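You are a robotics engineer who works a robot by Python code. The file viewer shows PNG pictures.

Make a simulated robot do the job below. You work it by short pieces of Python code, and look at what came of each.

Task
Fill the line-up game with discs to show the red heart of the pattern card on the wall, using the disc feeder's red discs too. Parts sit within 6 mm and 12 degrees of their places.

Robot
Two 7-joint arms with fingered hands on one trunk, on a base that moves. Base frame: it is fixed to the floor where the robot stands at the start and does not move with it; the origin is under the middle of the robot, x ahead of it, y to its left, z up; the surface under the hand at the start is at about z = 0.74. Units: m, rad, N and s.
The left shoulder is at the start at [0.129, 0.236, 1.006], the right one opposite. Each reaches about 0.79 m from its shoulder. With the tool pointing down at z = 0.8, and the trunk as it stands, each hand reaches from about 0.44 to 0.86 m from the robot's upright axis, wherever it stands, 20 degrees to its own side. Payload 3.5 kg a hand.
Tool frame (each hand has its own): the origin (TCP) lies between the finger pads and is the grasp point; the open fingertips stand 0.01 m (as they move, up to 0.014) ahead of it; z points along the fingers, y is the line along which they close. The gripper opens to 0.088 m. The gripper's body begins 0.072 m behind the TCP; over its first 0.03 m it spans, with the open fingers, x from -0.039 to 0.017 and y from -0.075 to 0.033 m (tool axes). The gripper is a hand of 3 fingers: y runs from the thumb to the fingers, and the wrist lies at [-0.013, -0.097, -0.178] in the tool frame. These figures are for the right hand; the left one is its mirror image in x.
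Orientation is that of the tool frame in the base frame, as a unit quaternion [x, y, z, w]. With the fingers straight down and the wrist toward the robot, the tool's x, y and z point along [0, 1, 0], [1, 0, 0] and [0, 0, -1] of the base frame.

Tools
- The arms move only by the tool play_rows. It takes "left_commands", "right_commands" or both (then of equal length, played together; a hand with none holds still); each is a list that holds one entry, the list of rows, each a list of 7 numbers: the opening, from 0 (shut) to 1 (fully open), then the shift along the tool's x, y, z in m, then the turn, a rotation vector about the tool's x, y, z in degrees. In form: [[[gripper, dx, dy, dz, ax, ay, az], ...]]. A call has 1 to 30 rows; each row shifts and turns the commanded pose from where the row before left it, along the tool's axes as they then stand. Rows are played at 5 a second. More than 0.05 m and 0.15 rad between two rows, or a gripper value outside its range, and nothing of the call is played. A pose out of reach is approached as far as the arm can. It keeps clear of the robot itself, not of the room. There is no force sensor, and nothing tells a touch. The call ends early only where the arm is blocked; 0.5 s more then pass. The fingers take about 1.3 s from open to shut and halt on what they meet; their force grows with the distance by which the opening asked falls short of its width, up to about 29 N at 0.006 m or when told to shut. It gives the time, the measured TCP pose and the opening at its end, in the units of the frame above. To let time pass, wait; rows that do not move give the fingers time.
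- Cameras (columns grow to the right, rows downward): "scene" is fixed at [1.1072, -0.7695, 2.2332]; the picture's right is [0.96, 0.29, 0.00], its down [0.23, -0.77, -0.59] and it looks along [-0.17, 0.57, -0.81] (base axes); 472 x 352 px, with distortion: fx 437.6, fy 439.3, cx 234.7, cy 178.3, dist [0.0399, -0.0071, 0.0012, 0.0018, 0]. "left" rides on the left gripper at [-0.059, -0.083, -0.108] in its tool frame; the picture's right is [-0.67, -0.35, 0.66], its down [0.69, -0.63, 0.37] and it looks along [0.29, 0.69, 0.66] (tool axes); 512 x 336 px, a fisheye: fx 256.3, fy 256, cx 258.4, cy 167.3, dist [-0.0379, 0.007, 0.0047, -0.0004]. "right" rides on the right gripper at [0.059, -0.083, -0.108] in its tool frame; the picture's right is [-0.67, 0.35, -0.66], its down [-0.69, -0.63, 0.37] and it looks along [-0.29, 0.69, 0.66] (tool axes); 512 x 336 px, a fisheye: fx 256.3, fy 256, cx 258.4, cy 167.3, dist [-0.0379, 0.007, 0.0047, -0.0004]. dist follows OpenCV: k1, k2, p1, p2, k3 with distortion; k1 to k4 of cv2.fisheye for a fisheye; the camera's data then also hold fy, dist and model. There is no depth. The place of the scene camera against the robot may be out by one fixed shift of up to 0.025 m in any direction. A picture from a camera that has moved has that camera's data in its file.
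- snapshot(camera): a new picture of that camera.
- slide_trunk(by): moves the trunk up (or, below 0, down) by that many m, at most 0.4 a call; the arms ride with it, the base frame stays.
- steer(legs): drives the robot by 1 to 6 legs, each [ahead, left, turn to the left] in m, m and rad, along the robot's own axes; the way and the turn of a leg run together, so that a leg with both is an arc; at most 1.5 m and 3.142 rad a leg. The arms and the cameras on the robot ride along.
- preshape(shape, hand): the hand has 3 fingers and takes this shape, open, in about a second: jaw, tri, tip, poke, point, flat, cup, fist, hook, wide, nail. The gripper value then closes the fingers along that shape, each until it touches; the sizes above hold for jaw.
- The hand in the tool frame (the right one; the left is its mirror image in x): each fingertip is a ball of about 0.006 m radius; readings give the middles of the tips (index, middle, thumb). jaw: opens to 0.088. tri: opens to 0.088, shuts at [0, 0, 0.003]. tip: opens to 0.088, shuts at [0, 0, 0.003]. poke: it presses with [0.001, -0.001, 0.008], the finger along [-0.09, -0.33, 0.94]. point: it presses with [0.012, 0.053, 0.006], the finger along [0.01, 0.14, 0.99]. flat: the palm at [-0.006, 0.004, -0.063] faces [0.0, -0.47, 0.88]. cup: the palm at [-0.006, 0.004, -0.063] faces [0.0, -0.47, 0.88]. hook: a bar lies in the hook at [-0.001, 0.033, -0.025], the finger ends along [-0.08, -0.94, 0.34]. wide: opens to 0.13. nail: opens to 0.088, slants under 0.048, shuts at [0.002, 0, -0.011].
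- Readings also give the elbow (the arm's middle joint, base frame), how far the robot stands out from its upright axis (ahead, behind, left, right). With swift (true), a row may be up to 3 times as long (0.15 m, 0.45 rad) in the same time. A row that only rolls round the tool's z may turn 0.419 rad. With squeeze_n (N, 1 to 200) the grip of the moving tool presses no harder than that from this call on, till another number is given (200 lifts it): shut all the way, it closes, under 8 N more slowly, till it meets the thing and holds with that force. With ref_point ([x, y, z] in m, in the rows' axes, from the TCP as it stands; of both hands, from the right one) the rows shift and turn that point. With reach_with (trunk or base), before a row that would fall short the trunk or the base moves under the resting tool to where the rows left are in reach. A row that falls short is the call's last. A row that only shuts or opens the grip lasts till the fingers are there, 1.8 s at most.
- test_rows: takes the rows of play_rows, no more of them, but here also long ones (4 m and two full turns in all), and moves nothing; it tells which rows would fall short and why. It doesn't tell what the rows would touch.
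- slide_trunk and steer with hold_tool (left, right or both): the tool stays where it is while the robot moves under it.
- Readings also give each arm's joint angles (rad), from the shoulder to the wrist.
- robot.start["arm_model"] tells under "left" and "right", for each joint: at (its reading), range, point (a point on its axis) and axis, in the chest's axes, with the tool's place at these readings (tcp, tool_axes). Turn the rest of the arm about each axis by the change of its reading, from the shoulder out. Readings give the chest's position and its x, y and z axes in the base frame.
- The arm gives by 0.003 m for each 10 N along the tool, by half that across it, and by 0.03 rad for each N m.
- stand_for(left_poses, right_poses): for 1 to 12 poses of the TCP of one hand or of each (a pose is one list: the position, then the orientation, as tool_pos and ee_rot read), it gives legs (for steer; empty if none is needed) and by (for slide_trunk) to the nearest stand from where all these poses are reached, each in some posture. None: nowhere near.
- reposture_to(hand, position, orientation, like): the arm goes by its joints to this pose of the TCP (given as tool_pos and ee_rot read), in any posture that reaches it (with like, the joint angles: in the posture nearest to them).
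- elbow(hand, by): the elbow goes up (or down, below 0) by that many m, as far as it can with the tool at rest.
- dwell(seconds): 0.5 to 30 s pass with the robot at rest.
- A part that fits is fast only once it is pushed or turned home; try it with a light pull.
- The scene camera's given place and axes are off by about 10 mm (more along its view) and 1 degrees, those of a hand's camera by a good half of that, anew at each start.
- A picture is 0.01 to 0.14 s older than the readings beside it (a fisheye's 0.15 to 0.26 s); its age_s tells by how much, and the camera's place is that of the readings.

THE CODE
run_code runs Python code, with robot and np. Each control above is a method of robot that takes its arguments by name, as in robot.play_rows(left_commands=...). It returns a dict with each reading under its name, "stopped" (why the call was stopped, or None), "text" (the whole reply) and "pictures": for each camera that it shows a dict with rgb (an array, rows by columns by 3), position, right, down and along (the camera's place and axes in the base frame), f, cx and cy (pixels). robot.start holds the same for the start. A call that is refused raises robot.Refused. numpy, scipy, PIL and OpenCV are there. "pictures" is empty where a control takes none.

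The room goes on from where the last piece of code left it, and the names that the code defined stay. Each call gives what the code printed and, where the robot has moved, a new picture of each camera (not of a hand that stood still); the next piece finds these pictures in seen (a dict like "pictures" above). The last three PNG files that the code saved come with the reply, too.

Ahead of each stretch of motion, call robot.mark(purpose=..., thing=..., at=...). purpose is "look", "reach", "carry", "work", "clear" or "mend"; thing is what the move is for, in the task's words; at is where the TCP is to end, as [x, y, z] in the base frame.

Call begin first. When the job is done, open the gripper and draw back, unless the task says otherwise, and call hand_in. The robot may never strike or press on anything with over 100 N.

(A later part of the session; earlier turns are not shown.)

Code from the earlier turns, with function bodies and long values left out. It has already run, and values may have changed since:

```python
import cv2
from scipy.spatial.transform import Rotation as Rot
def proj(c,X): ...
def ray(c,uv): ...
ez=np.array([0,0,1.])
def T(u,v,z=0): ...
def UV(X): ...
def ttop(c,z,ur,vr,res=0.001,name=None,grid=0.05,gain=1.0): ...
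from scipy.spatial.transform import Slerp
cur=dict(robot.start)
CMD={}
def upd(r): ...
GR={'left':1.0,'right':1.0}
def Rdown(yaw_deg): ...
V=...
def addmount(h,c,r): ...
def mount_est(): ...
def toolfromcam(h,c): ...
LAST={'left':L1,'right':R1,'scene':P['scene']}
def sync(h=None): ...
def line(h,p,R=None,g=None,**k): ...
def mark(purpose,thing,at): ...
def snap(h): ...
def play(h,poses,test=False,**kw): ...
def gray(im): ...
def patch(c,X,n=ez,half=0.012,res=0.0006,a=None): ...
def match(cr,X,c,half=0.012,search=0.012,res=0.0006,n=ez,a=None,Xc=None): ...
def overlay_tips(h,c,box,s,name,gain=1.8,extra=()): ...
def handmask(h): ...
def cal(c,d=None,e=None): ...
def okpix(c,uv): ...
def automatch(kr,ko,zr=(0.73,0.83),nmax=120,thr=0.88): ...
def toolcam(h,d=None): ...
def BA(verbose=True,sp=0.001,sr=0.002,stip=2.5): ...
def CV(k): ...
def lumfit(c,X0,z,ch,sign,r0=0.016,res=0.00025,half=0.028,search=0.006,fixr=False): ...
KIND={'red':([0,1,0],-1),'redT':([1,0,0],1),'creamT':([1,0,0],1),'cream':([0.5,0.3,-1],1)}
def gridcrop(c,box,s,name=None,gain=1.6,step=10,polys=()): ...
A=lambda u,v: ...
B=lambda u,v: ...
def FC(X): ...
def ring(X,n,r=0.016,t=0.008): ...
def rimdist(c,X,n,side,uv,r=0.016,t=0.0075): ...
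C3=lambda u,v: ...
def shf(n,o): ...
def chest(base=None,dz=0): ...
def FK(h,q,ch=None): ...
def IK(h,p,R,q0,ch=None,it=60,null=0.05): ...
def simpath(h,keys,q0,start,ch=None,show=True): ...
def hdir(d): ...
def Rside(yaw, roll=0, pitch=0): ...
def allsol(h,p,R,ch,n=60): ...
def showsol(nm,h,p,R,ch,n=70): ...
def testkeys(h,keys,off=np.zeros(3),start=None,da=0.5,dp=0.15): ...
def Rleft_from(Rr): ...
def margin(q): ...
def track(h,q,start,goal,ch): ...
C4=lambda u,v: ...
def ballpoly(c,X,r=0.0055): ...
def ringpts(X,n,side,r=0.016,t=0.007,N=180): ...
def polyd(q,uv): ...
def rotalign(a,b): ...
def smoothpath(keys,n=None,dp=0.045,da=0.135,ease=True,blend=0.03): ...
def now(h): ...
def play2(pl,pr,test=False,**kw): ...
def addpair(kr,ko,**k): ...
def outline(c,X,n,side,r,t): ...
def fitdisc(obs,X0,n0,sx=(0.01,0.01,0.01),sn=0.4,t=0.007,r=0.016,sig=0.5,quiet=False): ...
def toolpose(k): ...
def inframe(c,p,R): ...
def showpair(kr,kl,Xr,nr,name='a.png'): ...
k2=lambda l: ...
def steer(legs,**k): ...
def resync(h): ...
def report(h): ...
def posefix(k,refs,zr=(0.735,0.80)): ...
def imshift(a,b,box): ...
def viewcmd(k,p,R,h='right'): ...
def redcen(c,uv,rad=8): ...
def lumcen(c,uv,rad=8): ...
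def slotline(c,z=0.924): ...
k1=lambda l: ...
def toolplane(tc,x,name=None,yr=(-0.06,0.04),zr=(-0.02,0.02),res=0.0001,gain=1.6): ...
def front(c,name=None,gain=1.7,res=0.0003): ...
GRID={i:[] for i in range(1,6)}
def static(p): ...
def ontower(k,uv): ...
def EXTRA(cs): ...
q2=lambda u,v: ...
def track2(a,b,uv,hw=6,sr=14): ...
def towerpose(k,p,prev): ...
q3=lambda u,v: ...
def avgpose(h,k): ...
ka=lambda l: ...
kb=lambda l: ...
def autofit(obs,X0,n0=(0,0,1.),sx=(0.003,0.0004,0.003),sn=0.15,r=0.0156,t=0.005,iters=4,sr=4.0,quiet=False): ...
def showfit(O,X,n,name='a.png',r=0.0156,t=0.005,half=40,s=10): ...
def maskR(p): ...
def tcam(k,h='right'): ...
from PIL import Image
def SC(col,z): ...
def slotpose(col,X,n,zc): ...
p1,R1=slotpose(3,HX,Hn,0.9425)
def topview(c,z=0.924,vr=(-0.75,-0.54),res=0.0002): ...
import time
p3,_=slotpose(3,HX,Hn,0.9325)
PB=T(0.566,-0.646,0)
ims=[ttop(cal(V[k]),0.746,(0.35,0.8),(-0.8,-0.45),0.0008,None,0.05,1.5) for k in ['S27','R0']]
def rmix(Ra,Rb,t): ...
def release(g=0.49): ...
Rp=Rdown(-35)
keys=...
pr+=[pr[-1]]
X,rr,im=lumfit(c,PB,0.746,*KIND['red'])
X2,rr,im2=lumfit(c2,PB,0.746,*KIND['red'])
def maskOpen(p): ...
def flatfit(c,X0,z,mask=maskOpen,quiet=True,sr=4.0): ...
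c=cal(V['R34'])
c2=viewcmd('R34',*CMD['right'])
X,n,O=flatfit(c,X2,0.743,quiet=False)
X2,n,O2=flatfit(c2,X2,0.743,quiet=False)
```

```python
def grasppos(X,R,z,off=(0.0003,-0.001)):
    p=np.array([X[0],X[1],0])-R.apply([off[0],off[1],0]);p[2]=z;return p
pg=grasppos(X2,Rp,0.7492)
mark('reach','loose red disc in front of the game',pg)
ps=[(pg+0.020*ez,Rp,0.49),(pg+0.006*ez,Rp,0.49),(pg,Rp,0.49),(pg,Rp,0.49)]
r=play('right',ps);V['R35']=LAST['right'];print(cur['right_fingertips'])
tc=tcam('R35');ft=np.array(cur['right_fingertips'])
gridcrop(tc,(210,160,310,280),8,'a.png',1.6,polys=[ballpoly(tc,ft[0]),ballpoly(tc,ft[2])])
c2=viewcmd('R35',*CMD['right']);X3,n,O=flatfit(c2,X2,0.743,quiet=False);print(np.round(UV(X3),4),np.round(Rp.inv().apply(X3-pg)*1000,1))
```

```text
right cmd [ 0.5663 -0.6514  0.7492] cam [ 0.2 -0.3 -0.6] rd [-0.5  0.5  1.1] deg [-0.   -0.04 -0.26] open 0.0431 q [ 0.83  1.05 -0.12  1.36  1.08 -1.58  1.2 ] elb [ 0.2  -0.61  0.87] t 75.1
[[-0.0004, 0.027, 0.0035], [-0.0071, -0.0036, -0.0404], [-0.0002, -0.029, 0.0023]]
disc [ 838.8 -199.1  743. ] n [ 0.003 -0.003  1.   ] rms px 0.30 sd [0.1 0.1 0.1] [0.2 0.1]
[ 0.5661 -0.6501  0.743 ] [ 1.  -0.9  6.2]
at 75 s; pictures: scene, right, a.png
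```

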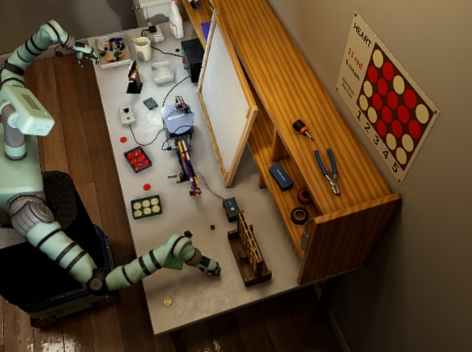

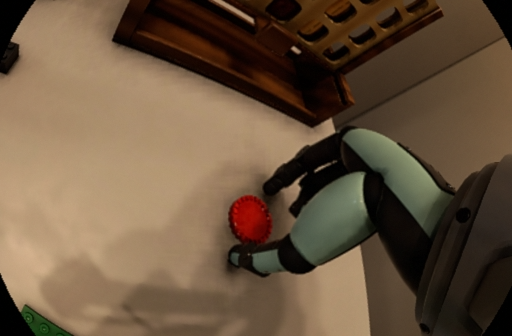

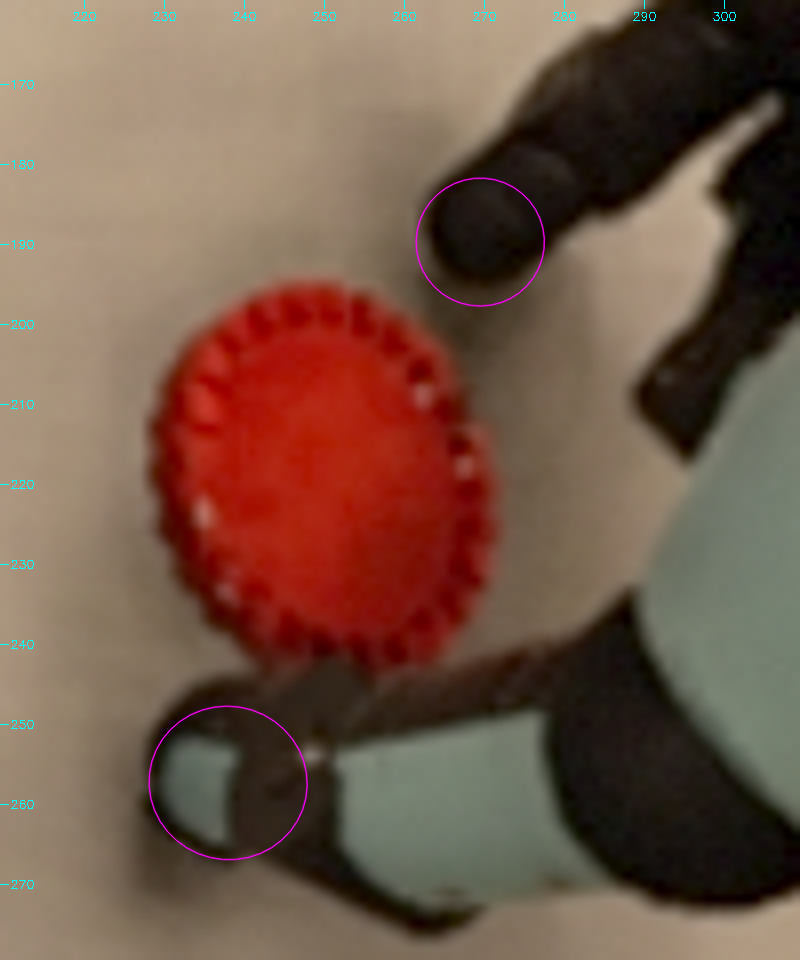

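```python
pg2=pg-0.0016*ez+Rp.apply([0.0004,0,0])
r=play('right',[(pg2,Rp,0.42),(pg2,Rp,0.0),(pg2,Rp,0.0)],squeeze_n=10);V['R36']=LAST['right'];print(cur['right_fingertips'])
tc=tcam('R36');ft=np.array(cur['right_fingertips'])
def maskH(p): return p[1]<231 and not(p[0]>255 and p[1]<206)
X,n,O=autofit([(tc,maskH)],np.array([0.0003,-0.001,0.0046]),sx=(0.003,0.003,0.0003),sn=0.02)
Xb,nb,Ob=autofit([(tc,maskH)],np.array([0.0003,-0.0008,0.0046]))
Image.fromarray(np.hstack([showfit(O,X,n,None,s=8),showfit(Ob,Xb,nb,None,s=8)])).save('a.png')
```

```text
right cmd [ 0.5665 -0.6511  0.7476] cam [-0.1 -0.4  0.9] rd [ 0.7 -0.4  2.2] deg [ 0.1  -0.   -0.18] open 0.0304 q [ 0.83  1.05 -0.12  1.35  1.07 -1.58  1.2 ] elb [ 0.2  -0.61  0.88] t 76.1
[[0.0001, 0.0191, 0.0025], [-0.0072, -0.0025, -0.046], [-0.0006, -0.0196, 0.0009]]
disc [0.5 0.1 4.7] n [ 0.033 -0.039  0.999] rms px 0.40 sd [0.2 0.3 0.3] [0.6 0.8]
disc [ 1.  -0.7  3.7] n [ 0.044 -0.055  0.998] rms px 0.41 sd [0.2 0.4 0.5] [0.7 1.2]
at 76 s; pictures: scene, right, a.png
```

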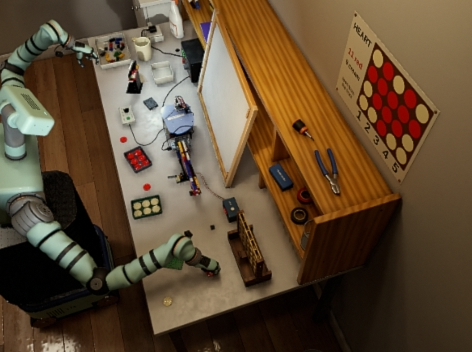

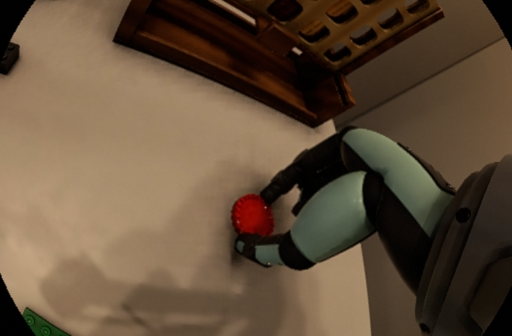

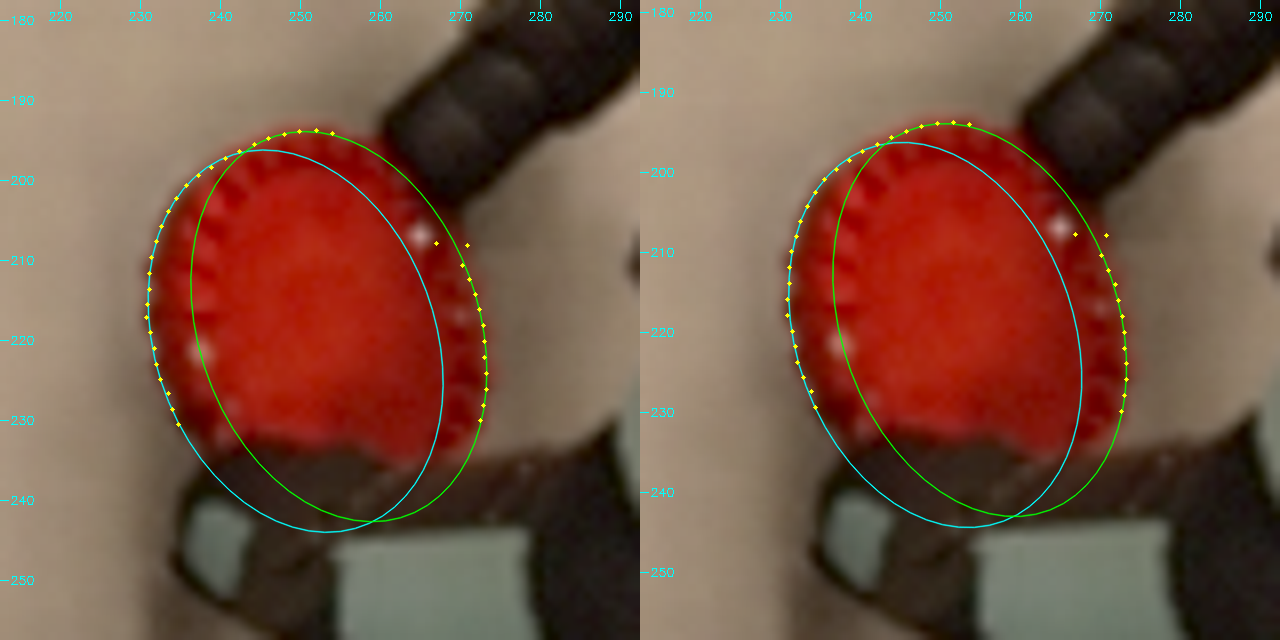

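```python
mark('carry','loose red disc to column 3',pg2+0.03*ez)
r=play('right',[(pg2+d*ez,Rp,0.0) for d in (0.004,0.012,0.022,0.03,0.03)]);V['R37']=LAST['right'];print(cur['right_fingertips'])
tc=tcam('R37');ft=np.array(cur['right_fingertips'])
Xb,nb,Ob=autofit([(tc,maskH)],np.array([0.0003,-0.0008,0.0046]))
showfit(Ob,Xb,nb,'a.png',s=10)
```

```text
right cmd [ 0.5665 -0.6511  0.7776] cam [ 0.1 -0.8 -1.5] rd [0.1 1.3 1.4] deg [ 0.03 -0.06 -0.27] open 0.0225 q [ 0.86  1.08 -0.1   1.37  1.13 -1.66  1.22] elb [ 0.2  -0.62  0.89] t 77.4
[[0.0012, 0.0141, 0.0035], [-0.007, -0.0017, -0.0481], [0.0, -0.0151, 0.0017]]
disc [ 2.4 -0.6  7.7] n [ 0.099 -0.212  0.972] rms px 0.79 sd [0.2 0.4 0.6] [0.9 1. ]
at 77 s; pictures: scene, right, a.png
```

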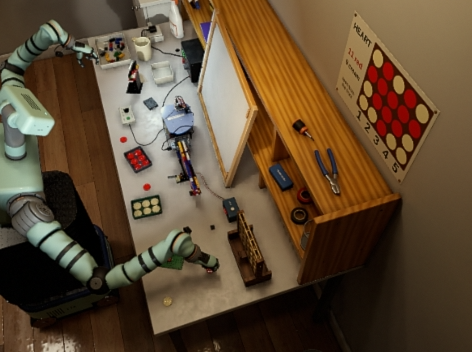

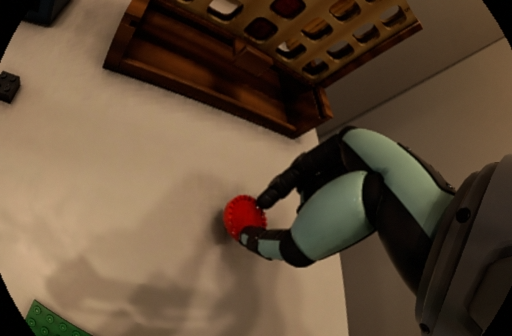

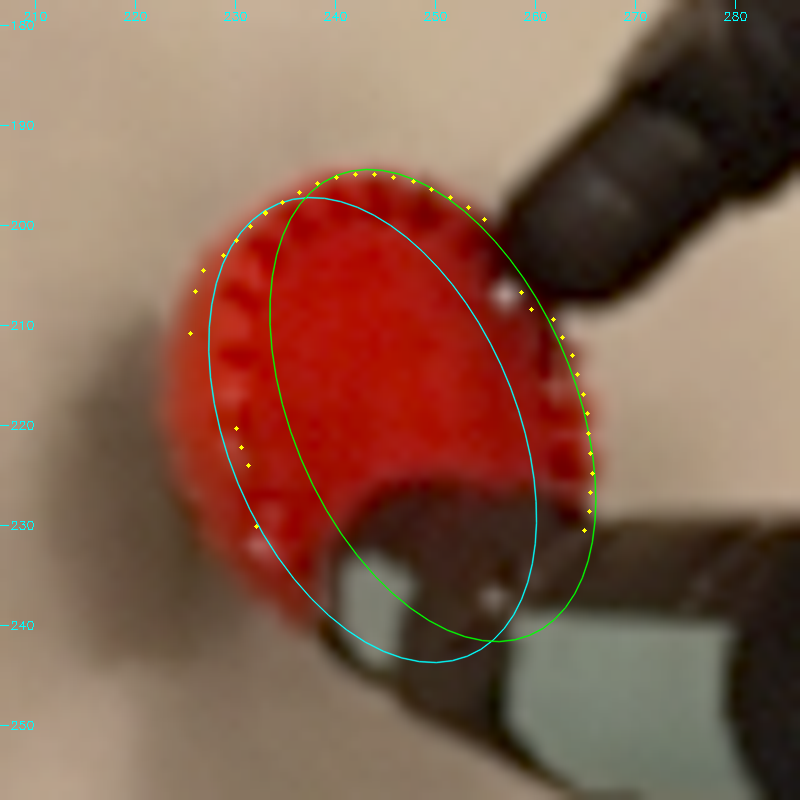

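```python
time.sleep(0.5)
V['R38']=snap('right')
ims=[gridcrop(V['R38'],(180,150,320,290),5,None,1.6)]
sn=dict(seen['right']);sn['hand']='right';ims.append(gridcrop(sn,(180,150,320,290),5,None,1.6))
Image.fromarray(np.hstack(ims)).save('a.png')
print(robot.test_rows(right_commands=[[[0,0,0,0,0,0,0]]])['text'])
```

```text
every row is in reach
right fingertips at the last pose, as now bent (base frame): [[0.854, -0.198, 0.775], [0.838, -0.206, 0.826], [0.825, -0.199, 0.776]]
at 77 s; pictures: scene, a.png
```

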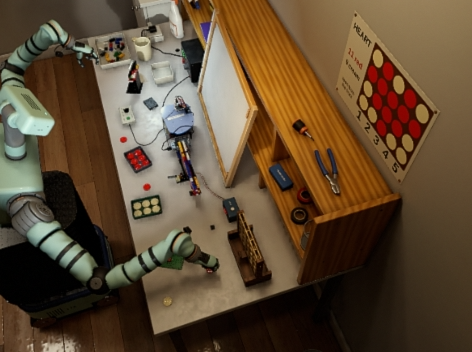

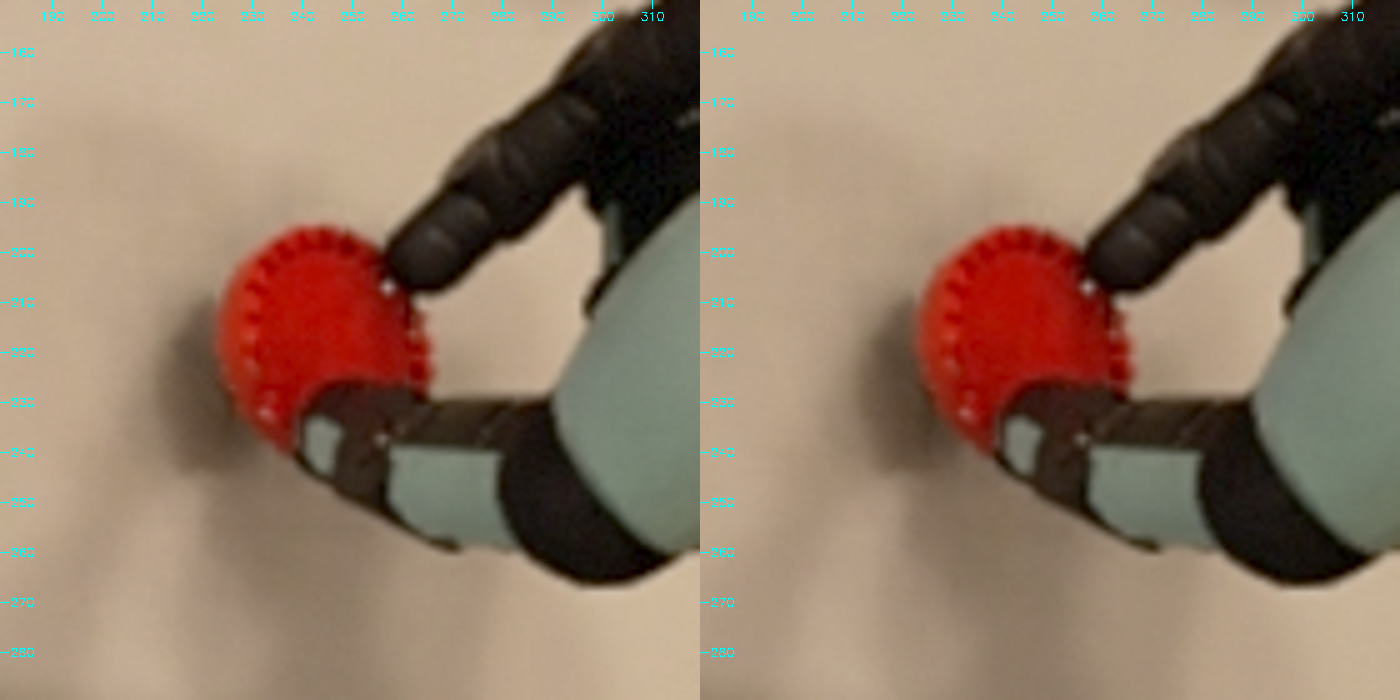

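```python
tc=tcam('R38');ft=np.array(cur['right_fingertips'])
def m2(p): return not(p[0]>238 and p[1]>224) and not(p[0]>255 and p[1]<210)
d=ray(tc,(244.5,219))[0] if np.ndim(ray(tc,(244.5,219)))>1 else ray(tc,(244.5,219))
for y in (-0.004,-0.002,-0.0005,0.002): print(np.round((tc['position']+d*(y-tc['position'][1])/d[1])*1000,1))
X0=tc['position']+d*(-0.0005-tc['position'][1])/d[1]
Xb,nb,Ob=autofit([(tc,m2)],X0,sx=(0.01,0.01,0.01),sn=0.4)
Xc,nc,Oc=autofit([(tc,m2)],X0,sx=(0.01,0.0005,0.01),sn=0.4)
im=gridcrop(tc,(205,178,285,258),8,None,1.7,polys=[ballpoly(tc,ft[0],0.0045),ballpoly(tc,ft[2],0.0045)])
Image.fromarray(np.hstack([showfit(Oc,Xc,nc,None,s=8),im])).save('a.png')
```

```text
[ 5.6 -4.   5.3]
[ 4.2 -2.   8.1]
[ 3.1 -0.5 10.2]
[ 1.4  2.  13.8]
disc [ 0.2  3.5 15.2] n [0.012 0.03  0.999] rms px 0.21 sd [0.6 1.1 1.4] [1.4 1.3]
disc [ 2.1  0.2 10.6] n [ 0.027 -0.044  0.999] rms px 0.28 sd [0.4 0.7 0.9] [0.9 1. ]
at 77 s; pictures: a.png
```

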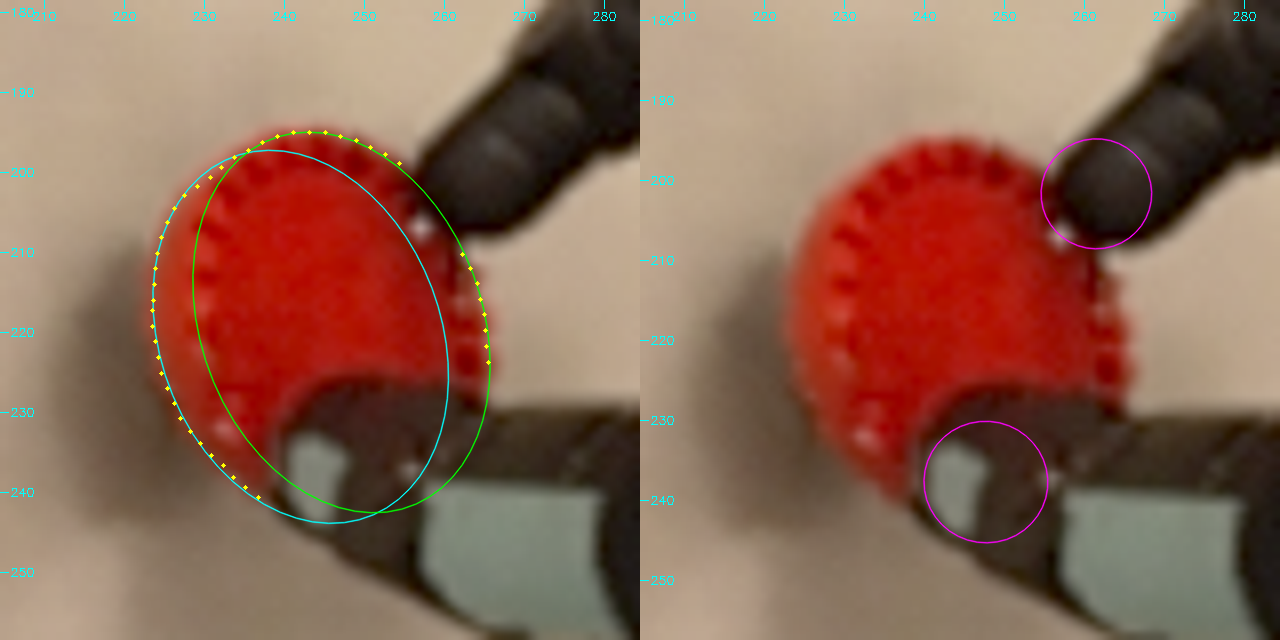

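```python
r=robot.dwell(seconds=0.5);upd(r);V['R39']=snap('right');report('right');print(cur['right_fingertips'])
ims=[gridcrop(V[k],(180,150,320,290),5,None,1.6) for k in ['R38','R39']]
Image.fromarray(np.hstack(ims)).save('a.png')
```

```text
right cmd [ 0.5665 -0.6511  0.7776] cam [ 0.1 -0.8 -1.5] rd [0.1 1.3 1.3] deg [ 0.03 -0.06 -0.27] open 0.0225 q [ 0.86  1.08 -0.1   1.37  1.13 -1.66  1.22] elb [ 0.2  -0.62  0.89] t 77.9
[[0.0012, 0.0141, 0.0035], [-0.007, -0.0017, -0.0481], [0.0, -0.0151, 0.0017]]
at 78 s; pictures: scene, a.png
```

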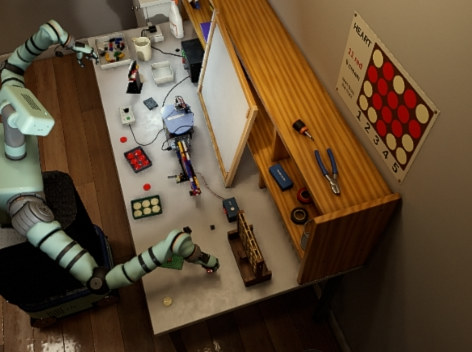

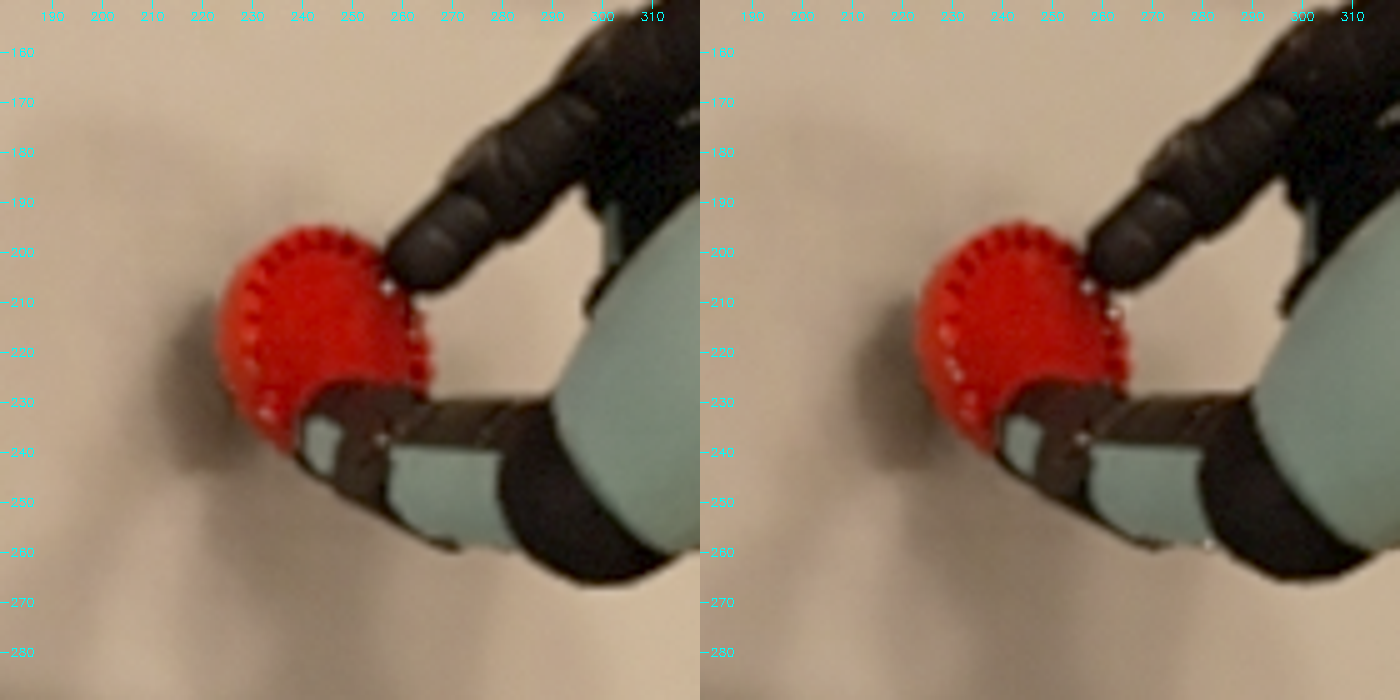

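```python
pd=pg2.copy();pd[2]=0.7555
mark('mend','set the badly gripped red disc back down to grip it anew',pd)
r=play('right',[(pd+0.012*ez,Rp,0.0),(pd+0.003*ez,Rp,0.0),(pd,Rp,0.0),(pd,Rp,0.0)])
V['R40']=LAST['right'];print(cur['right_fingertips'])
r=play('right',[(pd,Rp,0.49),(pd+0.004*ez,Rp,0.49)])
r=robot.preshape(shape='nail',hand='right');upd(r);GR['right']=1.0;print(r['text'])
V['R41']=snap('right')
ims=[gridcrop(V[k],(180,140,330,300),4,None,1.6) for k in ['R40','R41']]
Image.fromarray(np.hstack(ims)).save('a.png')
```

```text
right cmd [ 0.5665 -0.6511  0.7555] cam [ 1.5 -0.5 -1.2] rd [ 0.6 -0.   0.3] deg [ 0.14  0.09 -0.27] open 0.0225 q [ 0.84  1.05 -0.12  1.36  1.09 -1.6   1.2 ] elb [ 0.2  -0.61  0.88] t 78.8
[[0.0012, 0.0141, 0.0035], [-0.007, -0.0017, -0.0481], [0.0, -0.0151, 0.0017]]
right cmd [ 0.5665 -0.6511  0.7595] cam [ 0.7 -1.4  0.3] rd [0.6 0.7 1. ] deg [ 0.09  0.03 -0.23] open 0.0412 q [ 0.84  1.06 -0.11  1.36  1.1  -1.61  1.21] elb [ 0.2  -0.61  0.88] t 80.5
clock: 81.4
left_tool_pos: [0.0848, 0.4654, 0.999]
left_ee_rot: [0.458, 0.889, 0.001, 0.003]
left_opening: 0.0431
left_shape: tip
left_fingertips: [[-0.0003, 0.028, 0.0032], [0.0069, -0.0028, -0.0408], [0.0013, -0.0275, 0.0019]]
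left_joint angles: [-0.15, 1.51, 1.157, 1.948, 2.232, -1.939, 0.929]
left_elbow: [-0.2164, 0.3363, 0.9987]
right_tool_pos: [0.8396, -0.1987, 0.7604]
right_ee_rot: [0.705, 0.709, 0.0, -0.001]
right_opening: 0.0856
right_shape: nail
right_fingertips: [[-0.0005, 0.0464, 0.0018], [-0.0077, -0.0029, -0.0386], [0.0006, -0.049, 0.0014]]
right_joint angles: [0.841, 1.059, -0.112, 1.361, 1.096, -1.613, 1.206]
right_elbow: [0.5193, -0.3823, 0.8776]
trunk travel left (down, up): [-0.098, 0.357]
robot x, y, heading: [0.0152, -0.1651, 0.629]
stands out: [0.695, 0.262, 0.601, 0.547]
chest position: [0.0761, -0.1218, 1.0058]
chest axes: [[0.7635, 0.5542, -0.3316], [-0.5875, 0.8092, -0.0002], [0.2682, 0.195, 0.9434]]
at 81 s; pictures: scene, right, a.png
```

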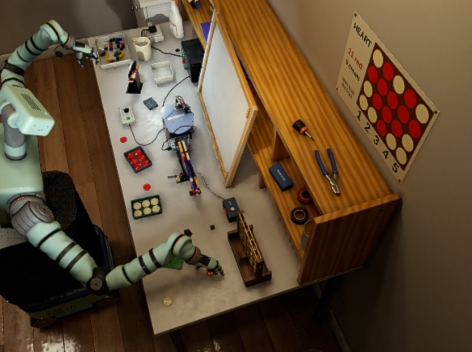

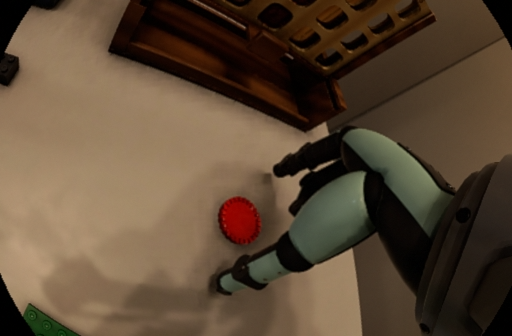

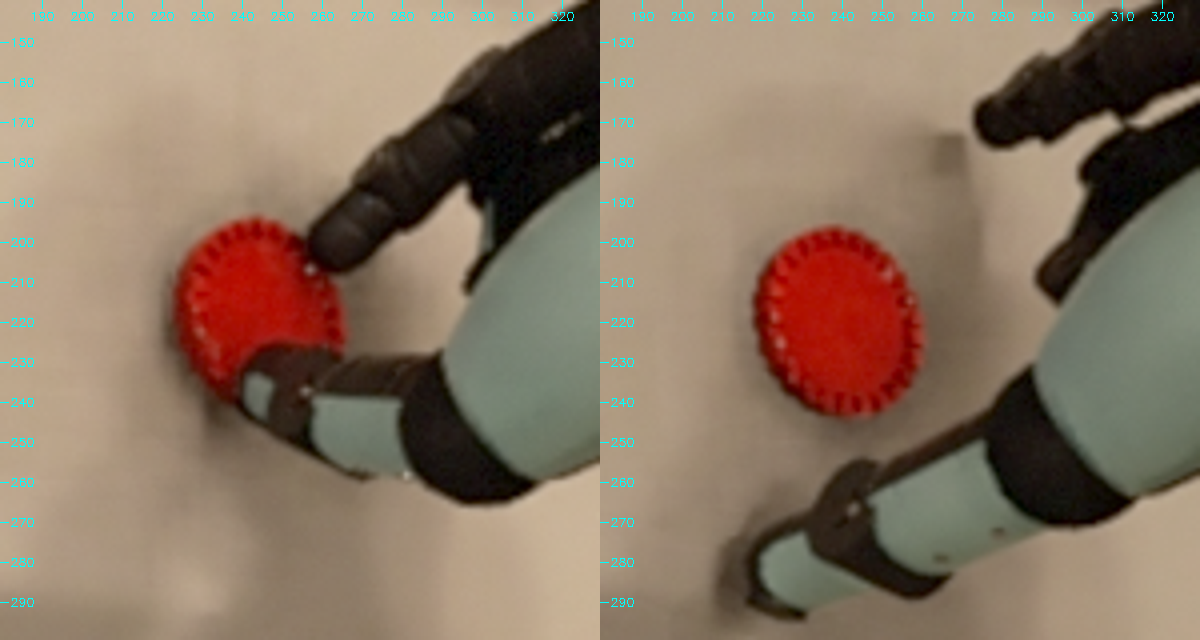

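```python
c2=viewcmd('R41',*CMD['right']);X3,n,O=flatfit(c2,X3,0.743,mask=None,quiet=False);print(np.round(UV(X3),4))
X3c,n,O=flatfit(cal(V['R41']),X3,0.743,mask=None,quiet=True);print(np.round(UV(X3c),4))
ph=grasppos(X3,Rp,0.7575,off=(0.001,-0.0005))
mark('mend','grip the red disc anew with the nails',ph)
r=play('right',[(ph,Rp,0.8),(ph,Rp,0.48),(ph,Rp,0.48)]);V['R42']=LAST['right'];print(cur['right_fingertips'])
tc=tcam('R42');ft=np.array(cur['right_fingertips'])
gridcrop(tc,(200,150,330,290),6,'a.png',1.8,polys=[ballpoly(tc,ft[0],0.0045),ballpoly(tc,ft[2],0.0045)])
```

```text
disc [ 840.3 -196.9  743. ] n [ 0.001 -0.001  1.   ] rms px 0.21 sd [0.1 0.1 0.1] [0.1 0.1]
[ 0.5686 -0.6492  0.743 ]
[ 0.5692 -0.6507  0.743 ]
right cmd [ 0.5684 -0.6503  0.7575] cam [ 0.1 -0.7 -1.9] rd [-1.3  0.7  1.1] deg [ 0.12  0.07 -0.23] open 0.0416 q [ 0.84  1.05 -0.12  1.36  1.09 -1.61  1.2 ] elb [ 0.2  -0.61  0.88] t 82.9
[[-0.0009, 0.0266, -0.01], [-0.0075, -0.0034, -0.0397], [0.0, -0.0279, -0.0107]]
at 83 s; pictures: scene, right, a.png
```

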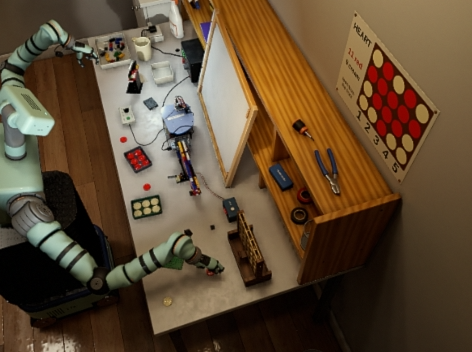

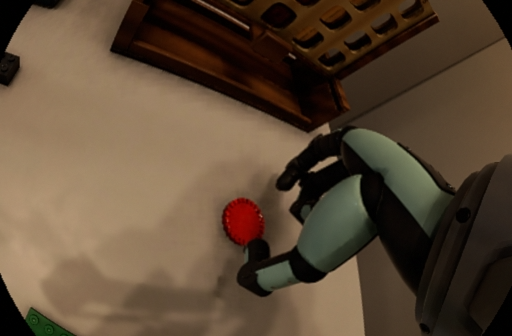

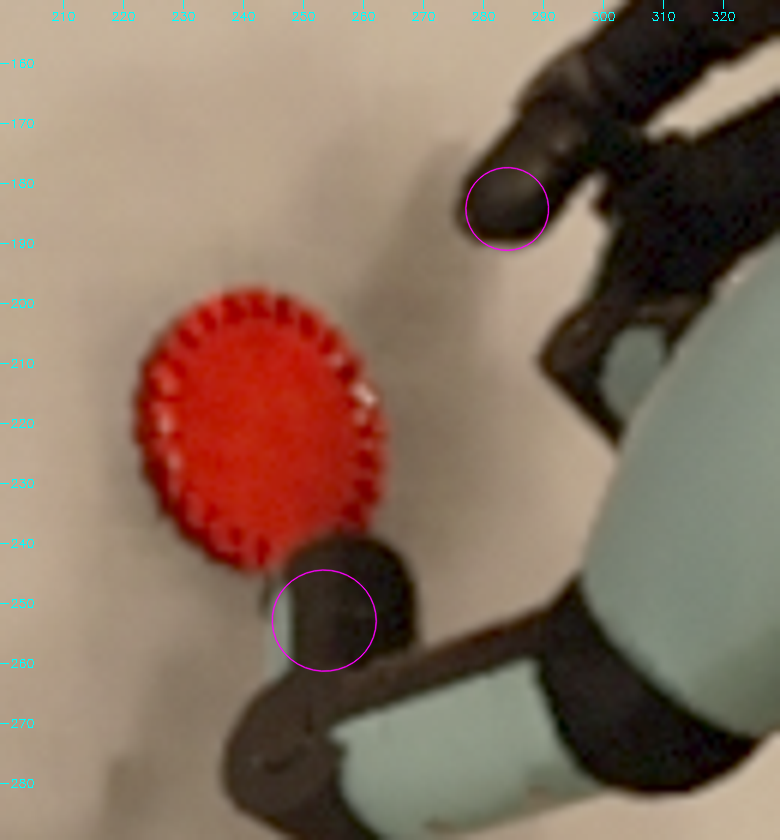

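```python
ims=[toolplane(tcam(k),0.0,None,yr=(-0.07,0.06),zr=(-0.045,0.015),res=0.00015) [::-1] if False else toolplane(tcam(k),0.0,None,yr=(-0.07,0.06),zr=(-0.045,0.015),res=0.00015) for k in ['R34','R42','R39']]
Image.fromarray(np.vstack(ims)).save('a.png')
print([ (k) for k in V if k.startswith('L')][-8:])
```

```text
['L20', 'L21', 'L22', 'L23', 'L24', 'L25', 'L26', 'L28']
at 83 s; pictures: a.png
```

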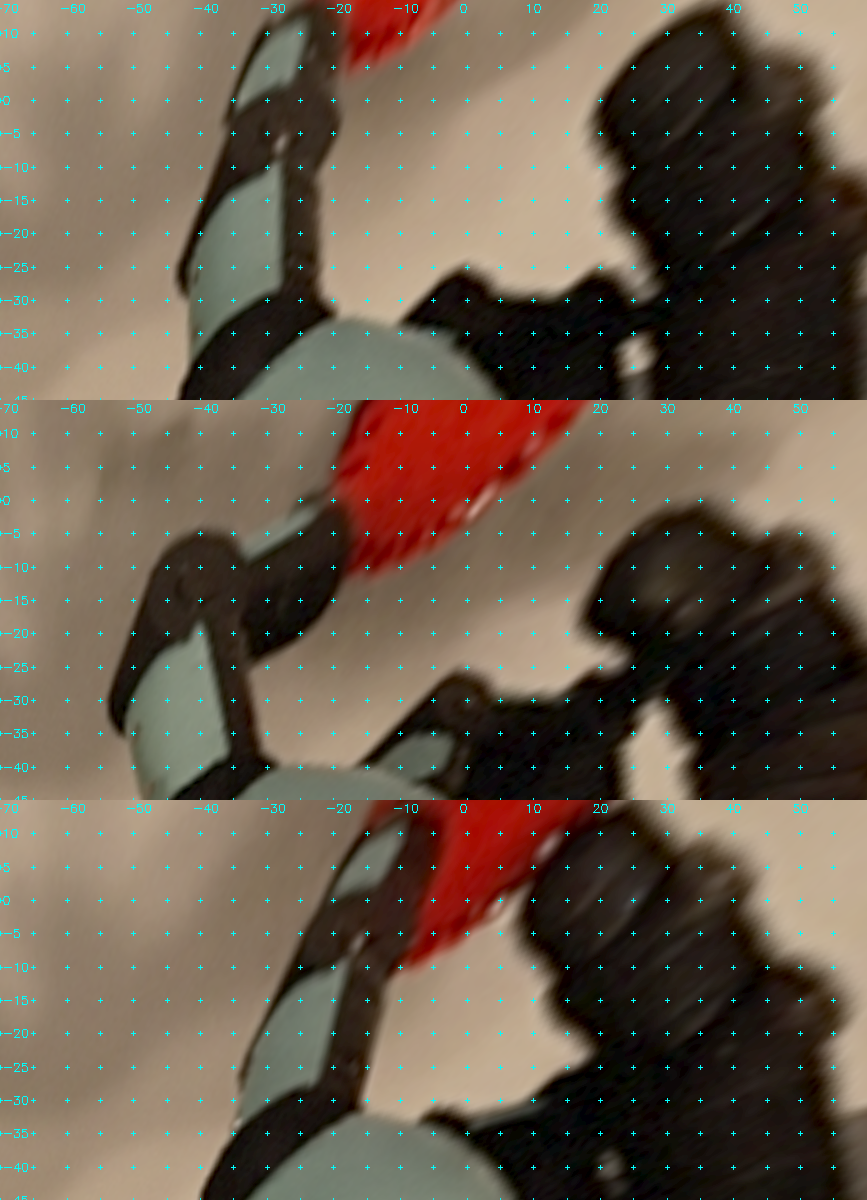

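```python
c2=viewcmd('R42',*CMD['right']);X4,n,O=flatfit(c2,X3,0.743,mask=lambda p:not(p[1]>236 and p[0]>243),quiet=False);print(np.round(UV(X4),4))
pg=grasppos((X3+X4)/2,Rp,0.7362,off=(0.0,-0.0006))
mark('mend','grip the red disc anew with the nails',pg)
r=play('right',[(pg+0.010*ez,Rp,0.48),(pg+0.003*ez,Rp,0.48),(pg,Rp,0.48),(pg,Rp,0.48)]);V['R43']=LAST['right'];print(cur['right_fingertips'])
r=play('right',[(pg,Rp,0.0),(pg,Rp,0.0)],squeeze_n=5);V['R44']=LAST['right'];print(cur['right_fingertips'])
ims=[gridcrop(V[k],(220,160,320,290),6,None,1.8) for k in ['R43','R44']]
Image.fromarray(np.hstack(ims)).save('a.png')
```

```text
disc [ 841.2 -197.3  743. ] n [ 0.002 -0.001  1.   ] rms px 0.17 sd [0.1 0.1 0.1] [0.1 0.1]
[ 0.5692 -0.6501  0.743 ]
right cmd [ 0.5694 -0.65    0.7362] cam [ 0.3 -0.9 -1.6] rd [ 0.2  0.1 -0.4] deg [ 0.07  0.1  -0.23] open 0.0416 q [ 0.83  1.03 -0.13  1.32  1.04 -1.54  1.18] elb [ 0.2  -0.61  0.87] t 83.9
[[0.0002, 0.0277, -0.0113], [-0.0073, -0.0029, -0.0401], [0.0, -0.0279, -0.0107]]
right cmd [ 0.5694 -0.65    0.7362] cam [ 1.4 -0.4 -0.4] rd [ 0.3  0.7 -0.3] deg [ 0.21  0.09 -0.16] open 0.027 q [ 0.83  1.03 -0.13  1.32  1.04 -1.54  1.18] elb [ 0.2  -0.61  0.87] t 85.4
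[[0.001, 0.0182, -0.0096], [-0.0075, -0.0028, -0.0448], [0.0005, -0.021, -0.0108]]
at 85 s; pictures: scene, right, a.png
```

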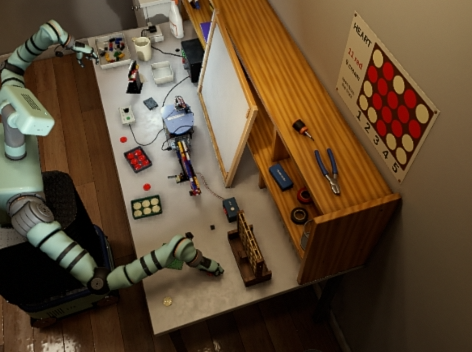

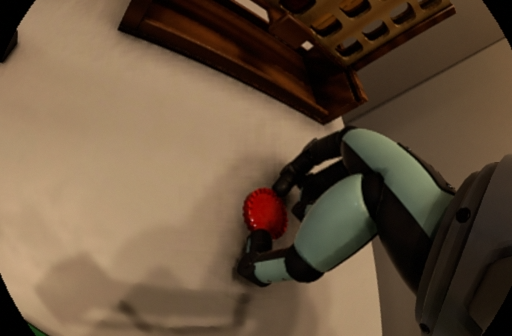

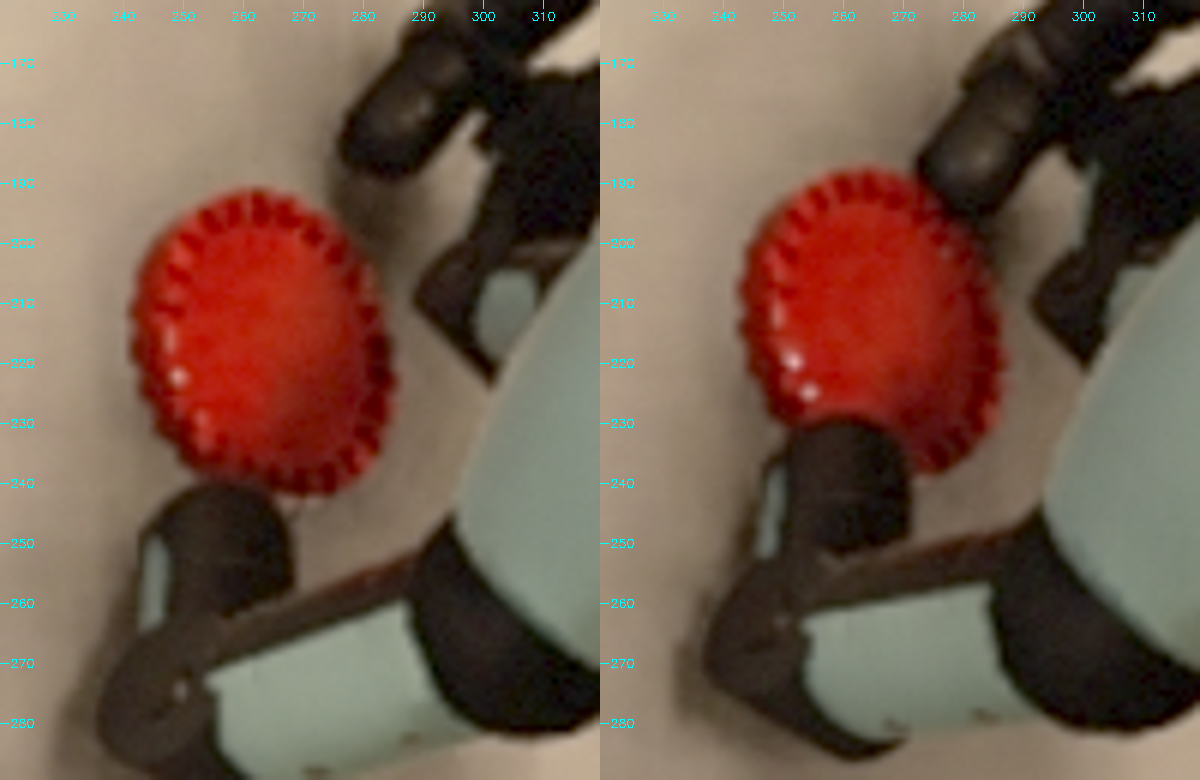

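```python
mark('carry','loose red disc to column 3',pg+0.03*ez)
r=play('right',[(pg+d*ez,Rp,0.0) for d in (0.006,0.014,0.022,0.03,0.03)]);V['R45']=LAST['right'];print(cur['right_fingertips'])
def maskN(p): return not(p[1]>226 and p[0]<274) and not(p[0]>270 and p[1]<200)
ims=[]
for k in ['R44','R45']:
    Xb,nb,Ob=autofit([(tcam(k),maskN)],np.array([0.0005,-0.0012,-0.009]))
    ims.append(showfit(Ob,Xb,nb,None,s=8))
Image.fromarray(np.hstack(ims)).save('a.png')
```

```text
right cmd [ 0.5694 -0.65    0.7662] cam [ 1.6 -0.3 -0.4] rd [0.2 0.3 0.5] deg [ 0.07  0.02 -0.25] open 0.0261 q [ 0.86  1.06 -0.11  1.35  1.1  -1.63  1.21] elb [ 0.2  -0.61  0.88] t 86.6
[[0.0011, 0.0185, -0.01], [-0.0073, -0.0028, -0.047], [0.0022, -0.0203, -0.0108]]
disc [ 1.  -0.3 -7.5] n [ 0.037 -0.012  0.999] rms px 0.19 sd [0.3 0.5 0.5] [0.7 0.9]
disc [ 1.2  0.5 -4.7] n [ 0.006 -0.109  0.994] rms px 0.27 sd [0.4 0.6 0.7] [0.6 0.8]
at 87 s; pictures: scene, right, a.png
```

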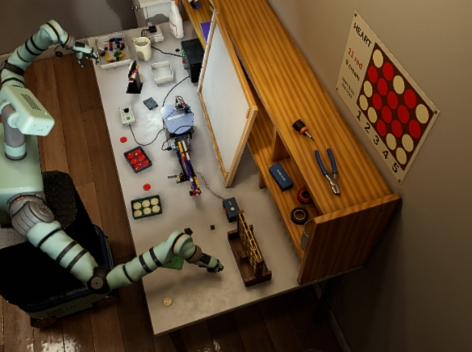

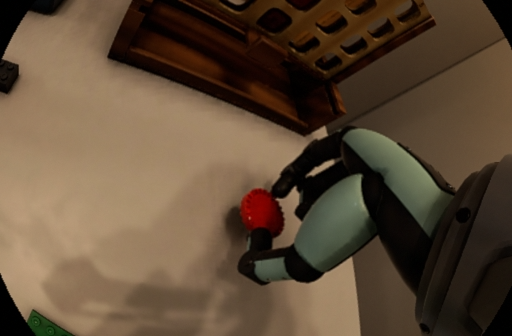

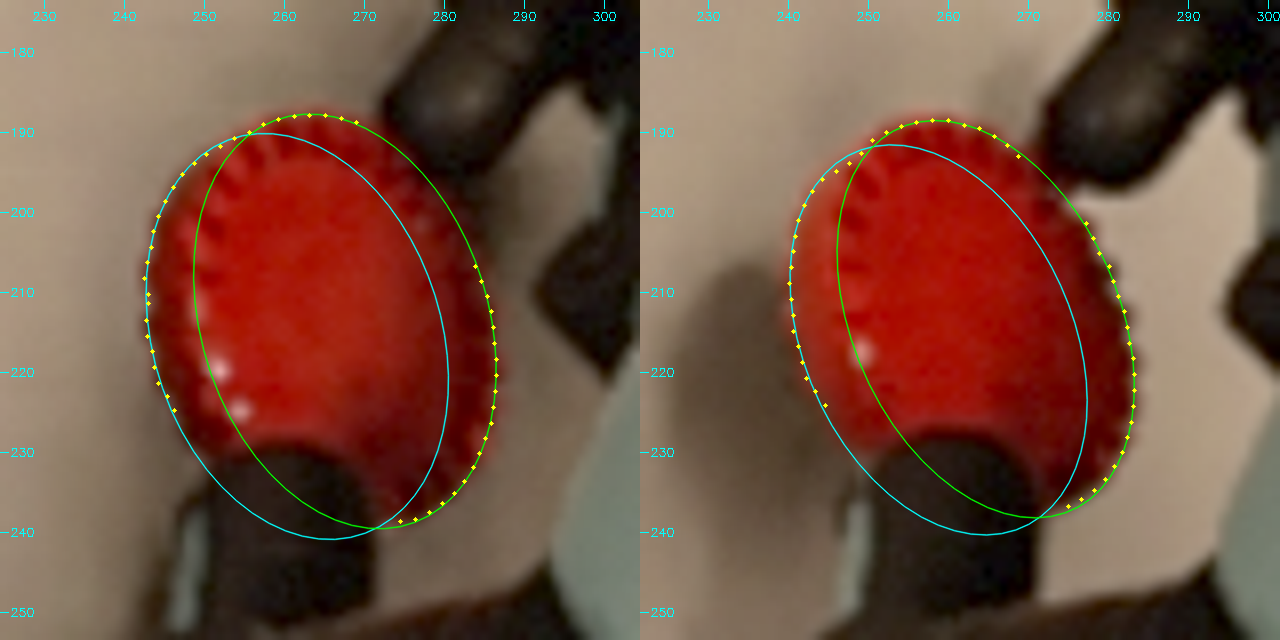

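```python
ims=[];ims2=[]
for k in ['R0','R1','R7','R10','R24','R27','L0','L7','L24','L26','L28','R11','R34']:
    c=CV(k)
    for P,L in ((T(0.423,-0.048,0.75),ims),(T(0.405,-0.298,0.75),ims2)):
        uv=proj(c,P)[0];d=np.linalg.norm(c['position']-P)
        if 20<uv[0]<490 and 15<uv[1]<325:
            h=int(256*0.085/d);print(k,np.round(uv),round(d,2),np.round(UV(c['position']-P),2))
            im=gridcrop(c,(int(uv[0])-h,int(uv[1])-h,int(uv[0])+h,int(uv[1])+h),380/(2*h),None,2.0,step=0)
            im=cv2.resize(im,(380,380));cv2.putText(im,k,(5,20),0,0.7,(0,255,255),2);L.append(im)
def mosaic(ims,w=4):
    ims=list(ims)
    while len(ims)%w: ims.append(np.zeros_like(ims[0]))
    return np.vstack([np.hstack(ims[i:i+w]) for i in range(0,len(ims),w)])
Image.fromarray(mosaic(ims)).save('a.png');Image.fromarray(mosaic(ims2)).save('b.png')
```

```text
R0 [ 99. 204.] 0.52 [-0.13  0.05  0.5 ]
R1 [ 91. 250.] 0.5 [-0.05  0.01  0.5 ]
R24 [277. 312.] 0.38 [-0.06 -0.16  0.34]
R27 [310. 315.] 0.34 [-0.08 -0.11  0.31]
L0 [422. 244.] 0.38 [-0.04  0.03  0.38]
L0 [453.  94.] 0.47 [-0.03  0.28  0.38]
L7 [443. 222.] 0.36 [-0.03  0.22  0.28]
L7 [420. 124.] 0.55 [-0.02  0.47  0.28]
L24 [385. 190.] 0.44 [-0.08  0.35  0.26]
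L26 [408. 320.] 0.36 [-0.11  0.14  0.31]
L26 [389. 196.] 0.5 [-0.1   0.39  0.31]
L28 [490.  52.] 0.5 [-0.16  0.32  0.35]
at 87 s; pictures: a.png, b.png
```

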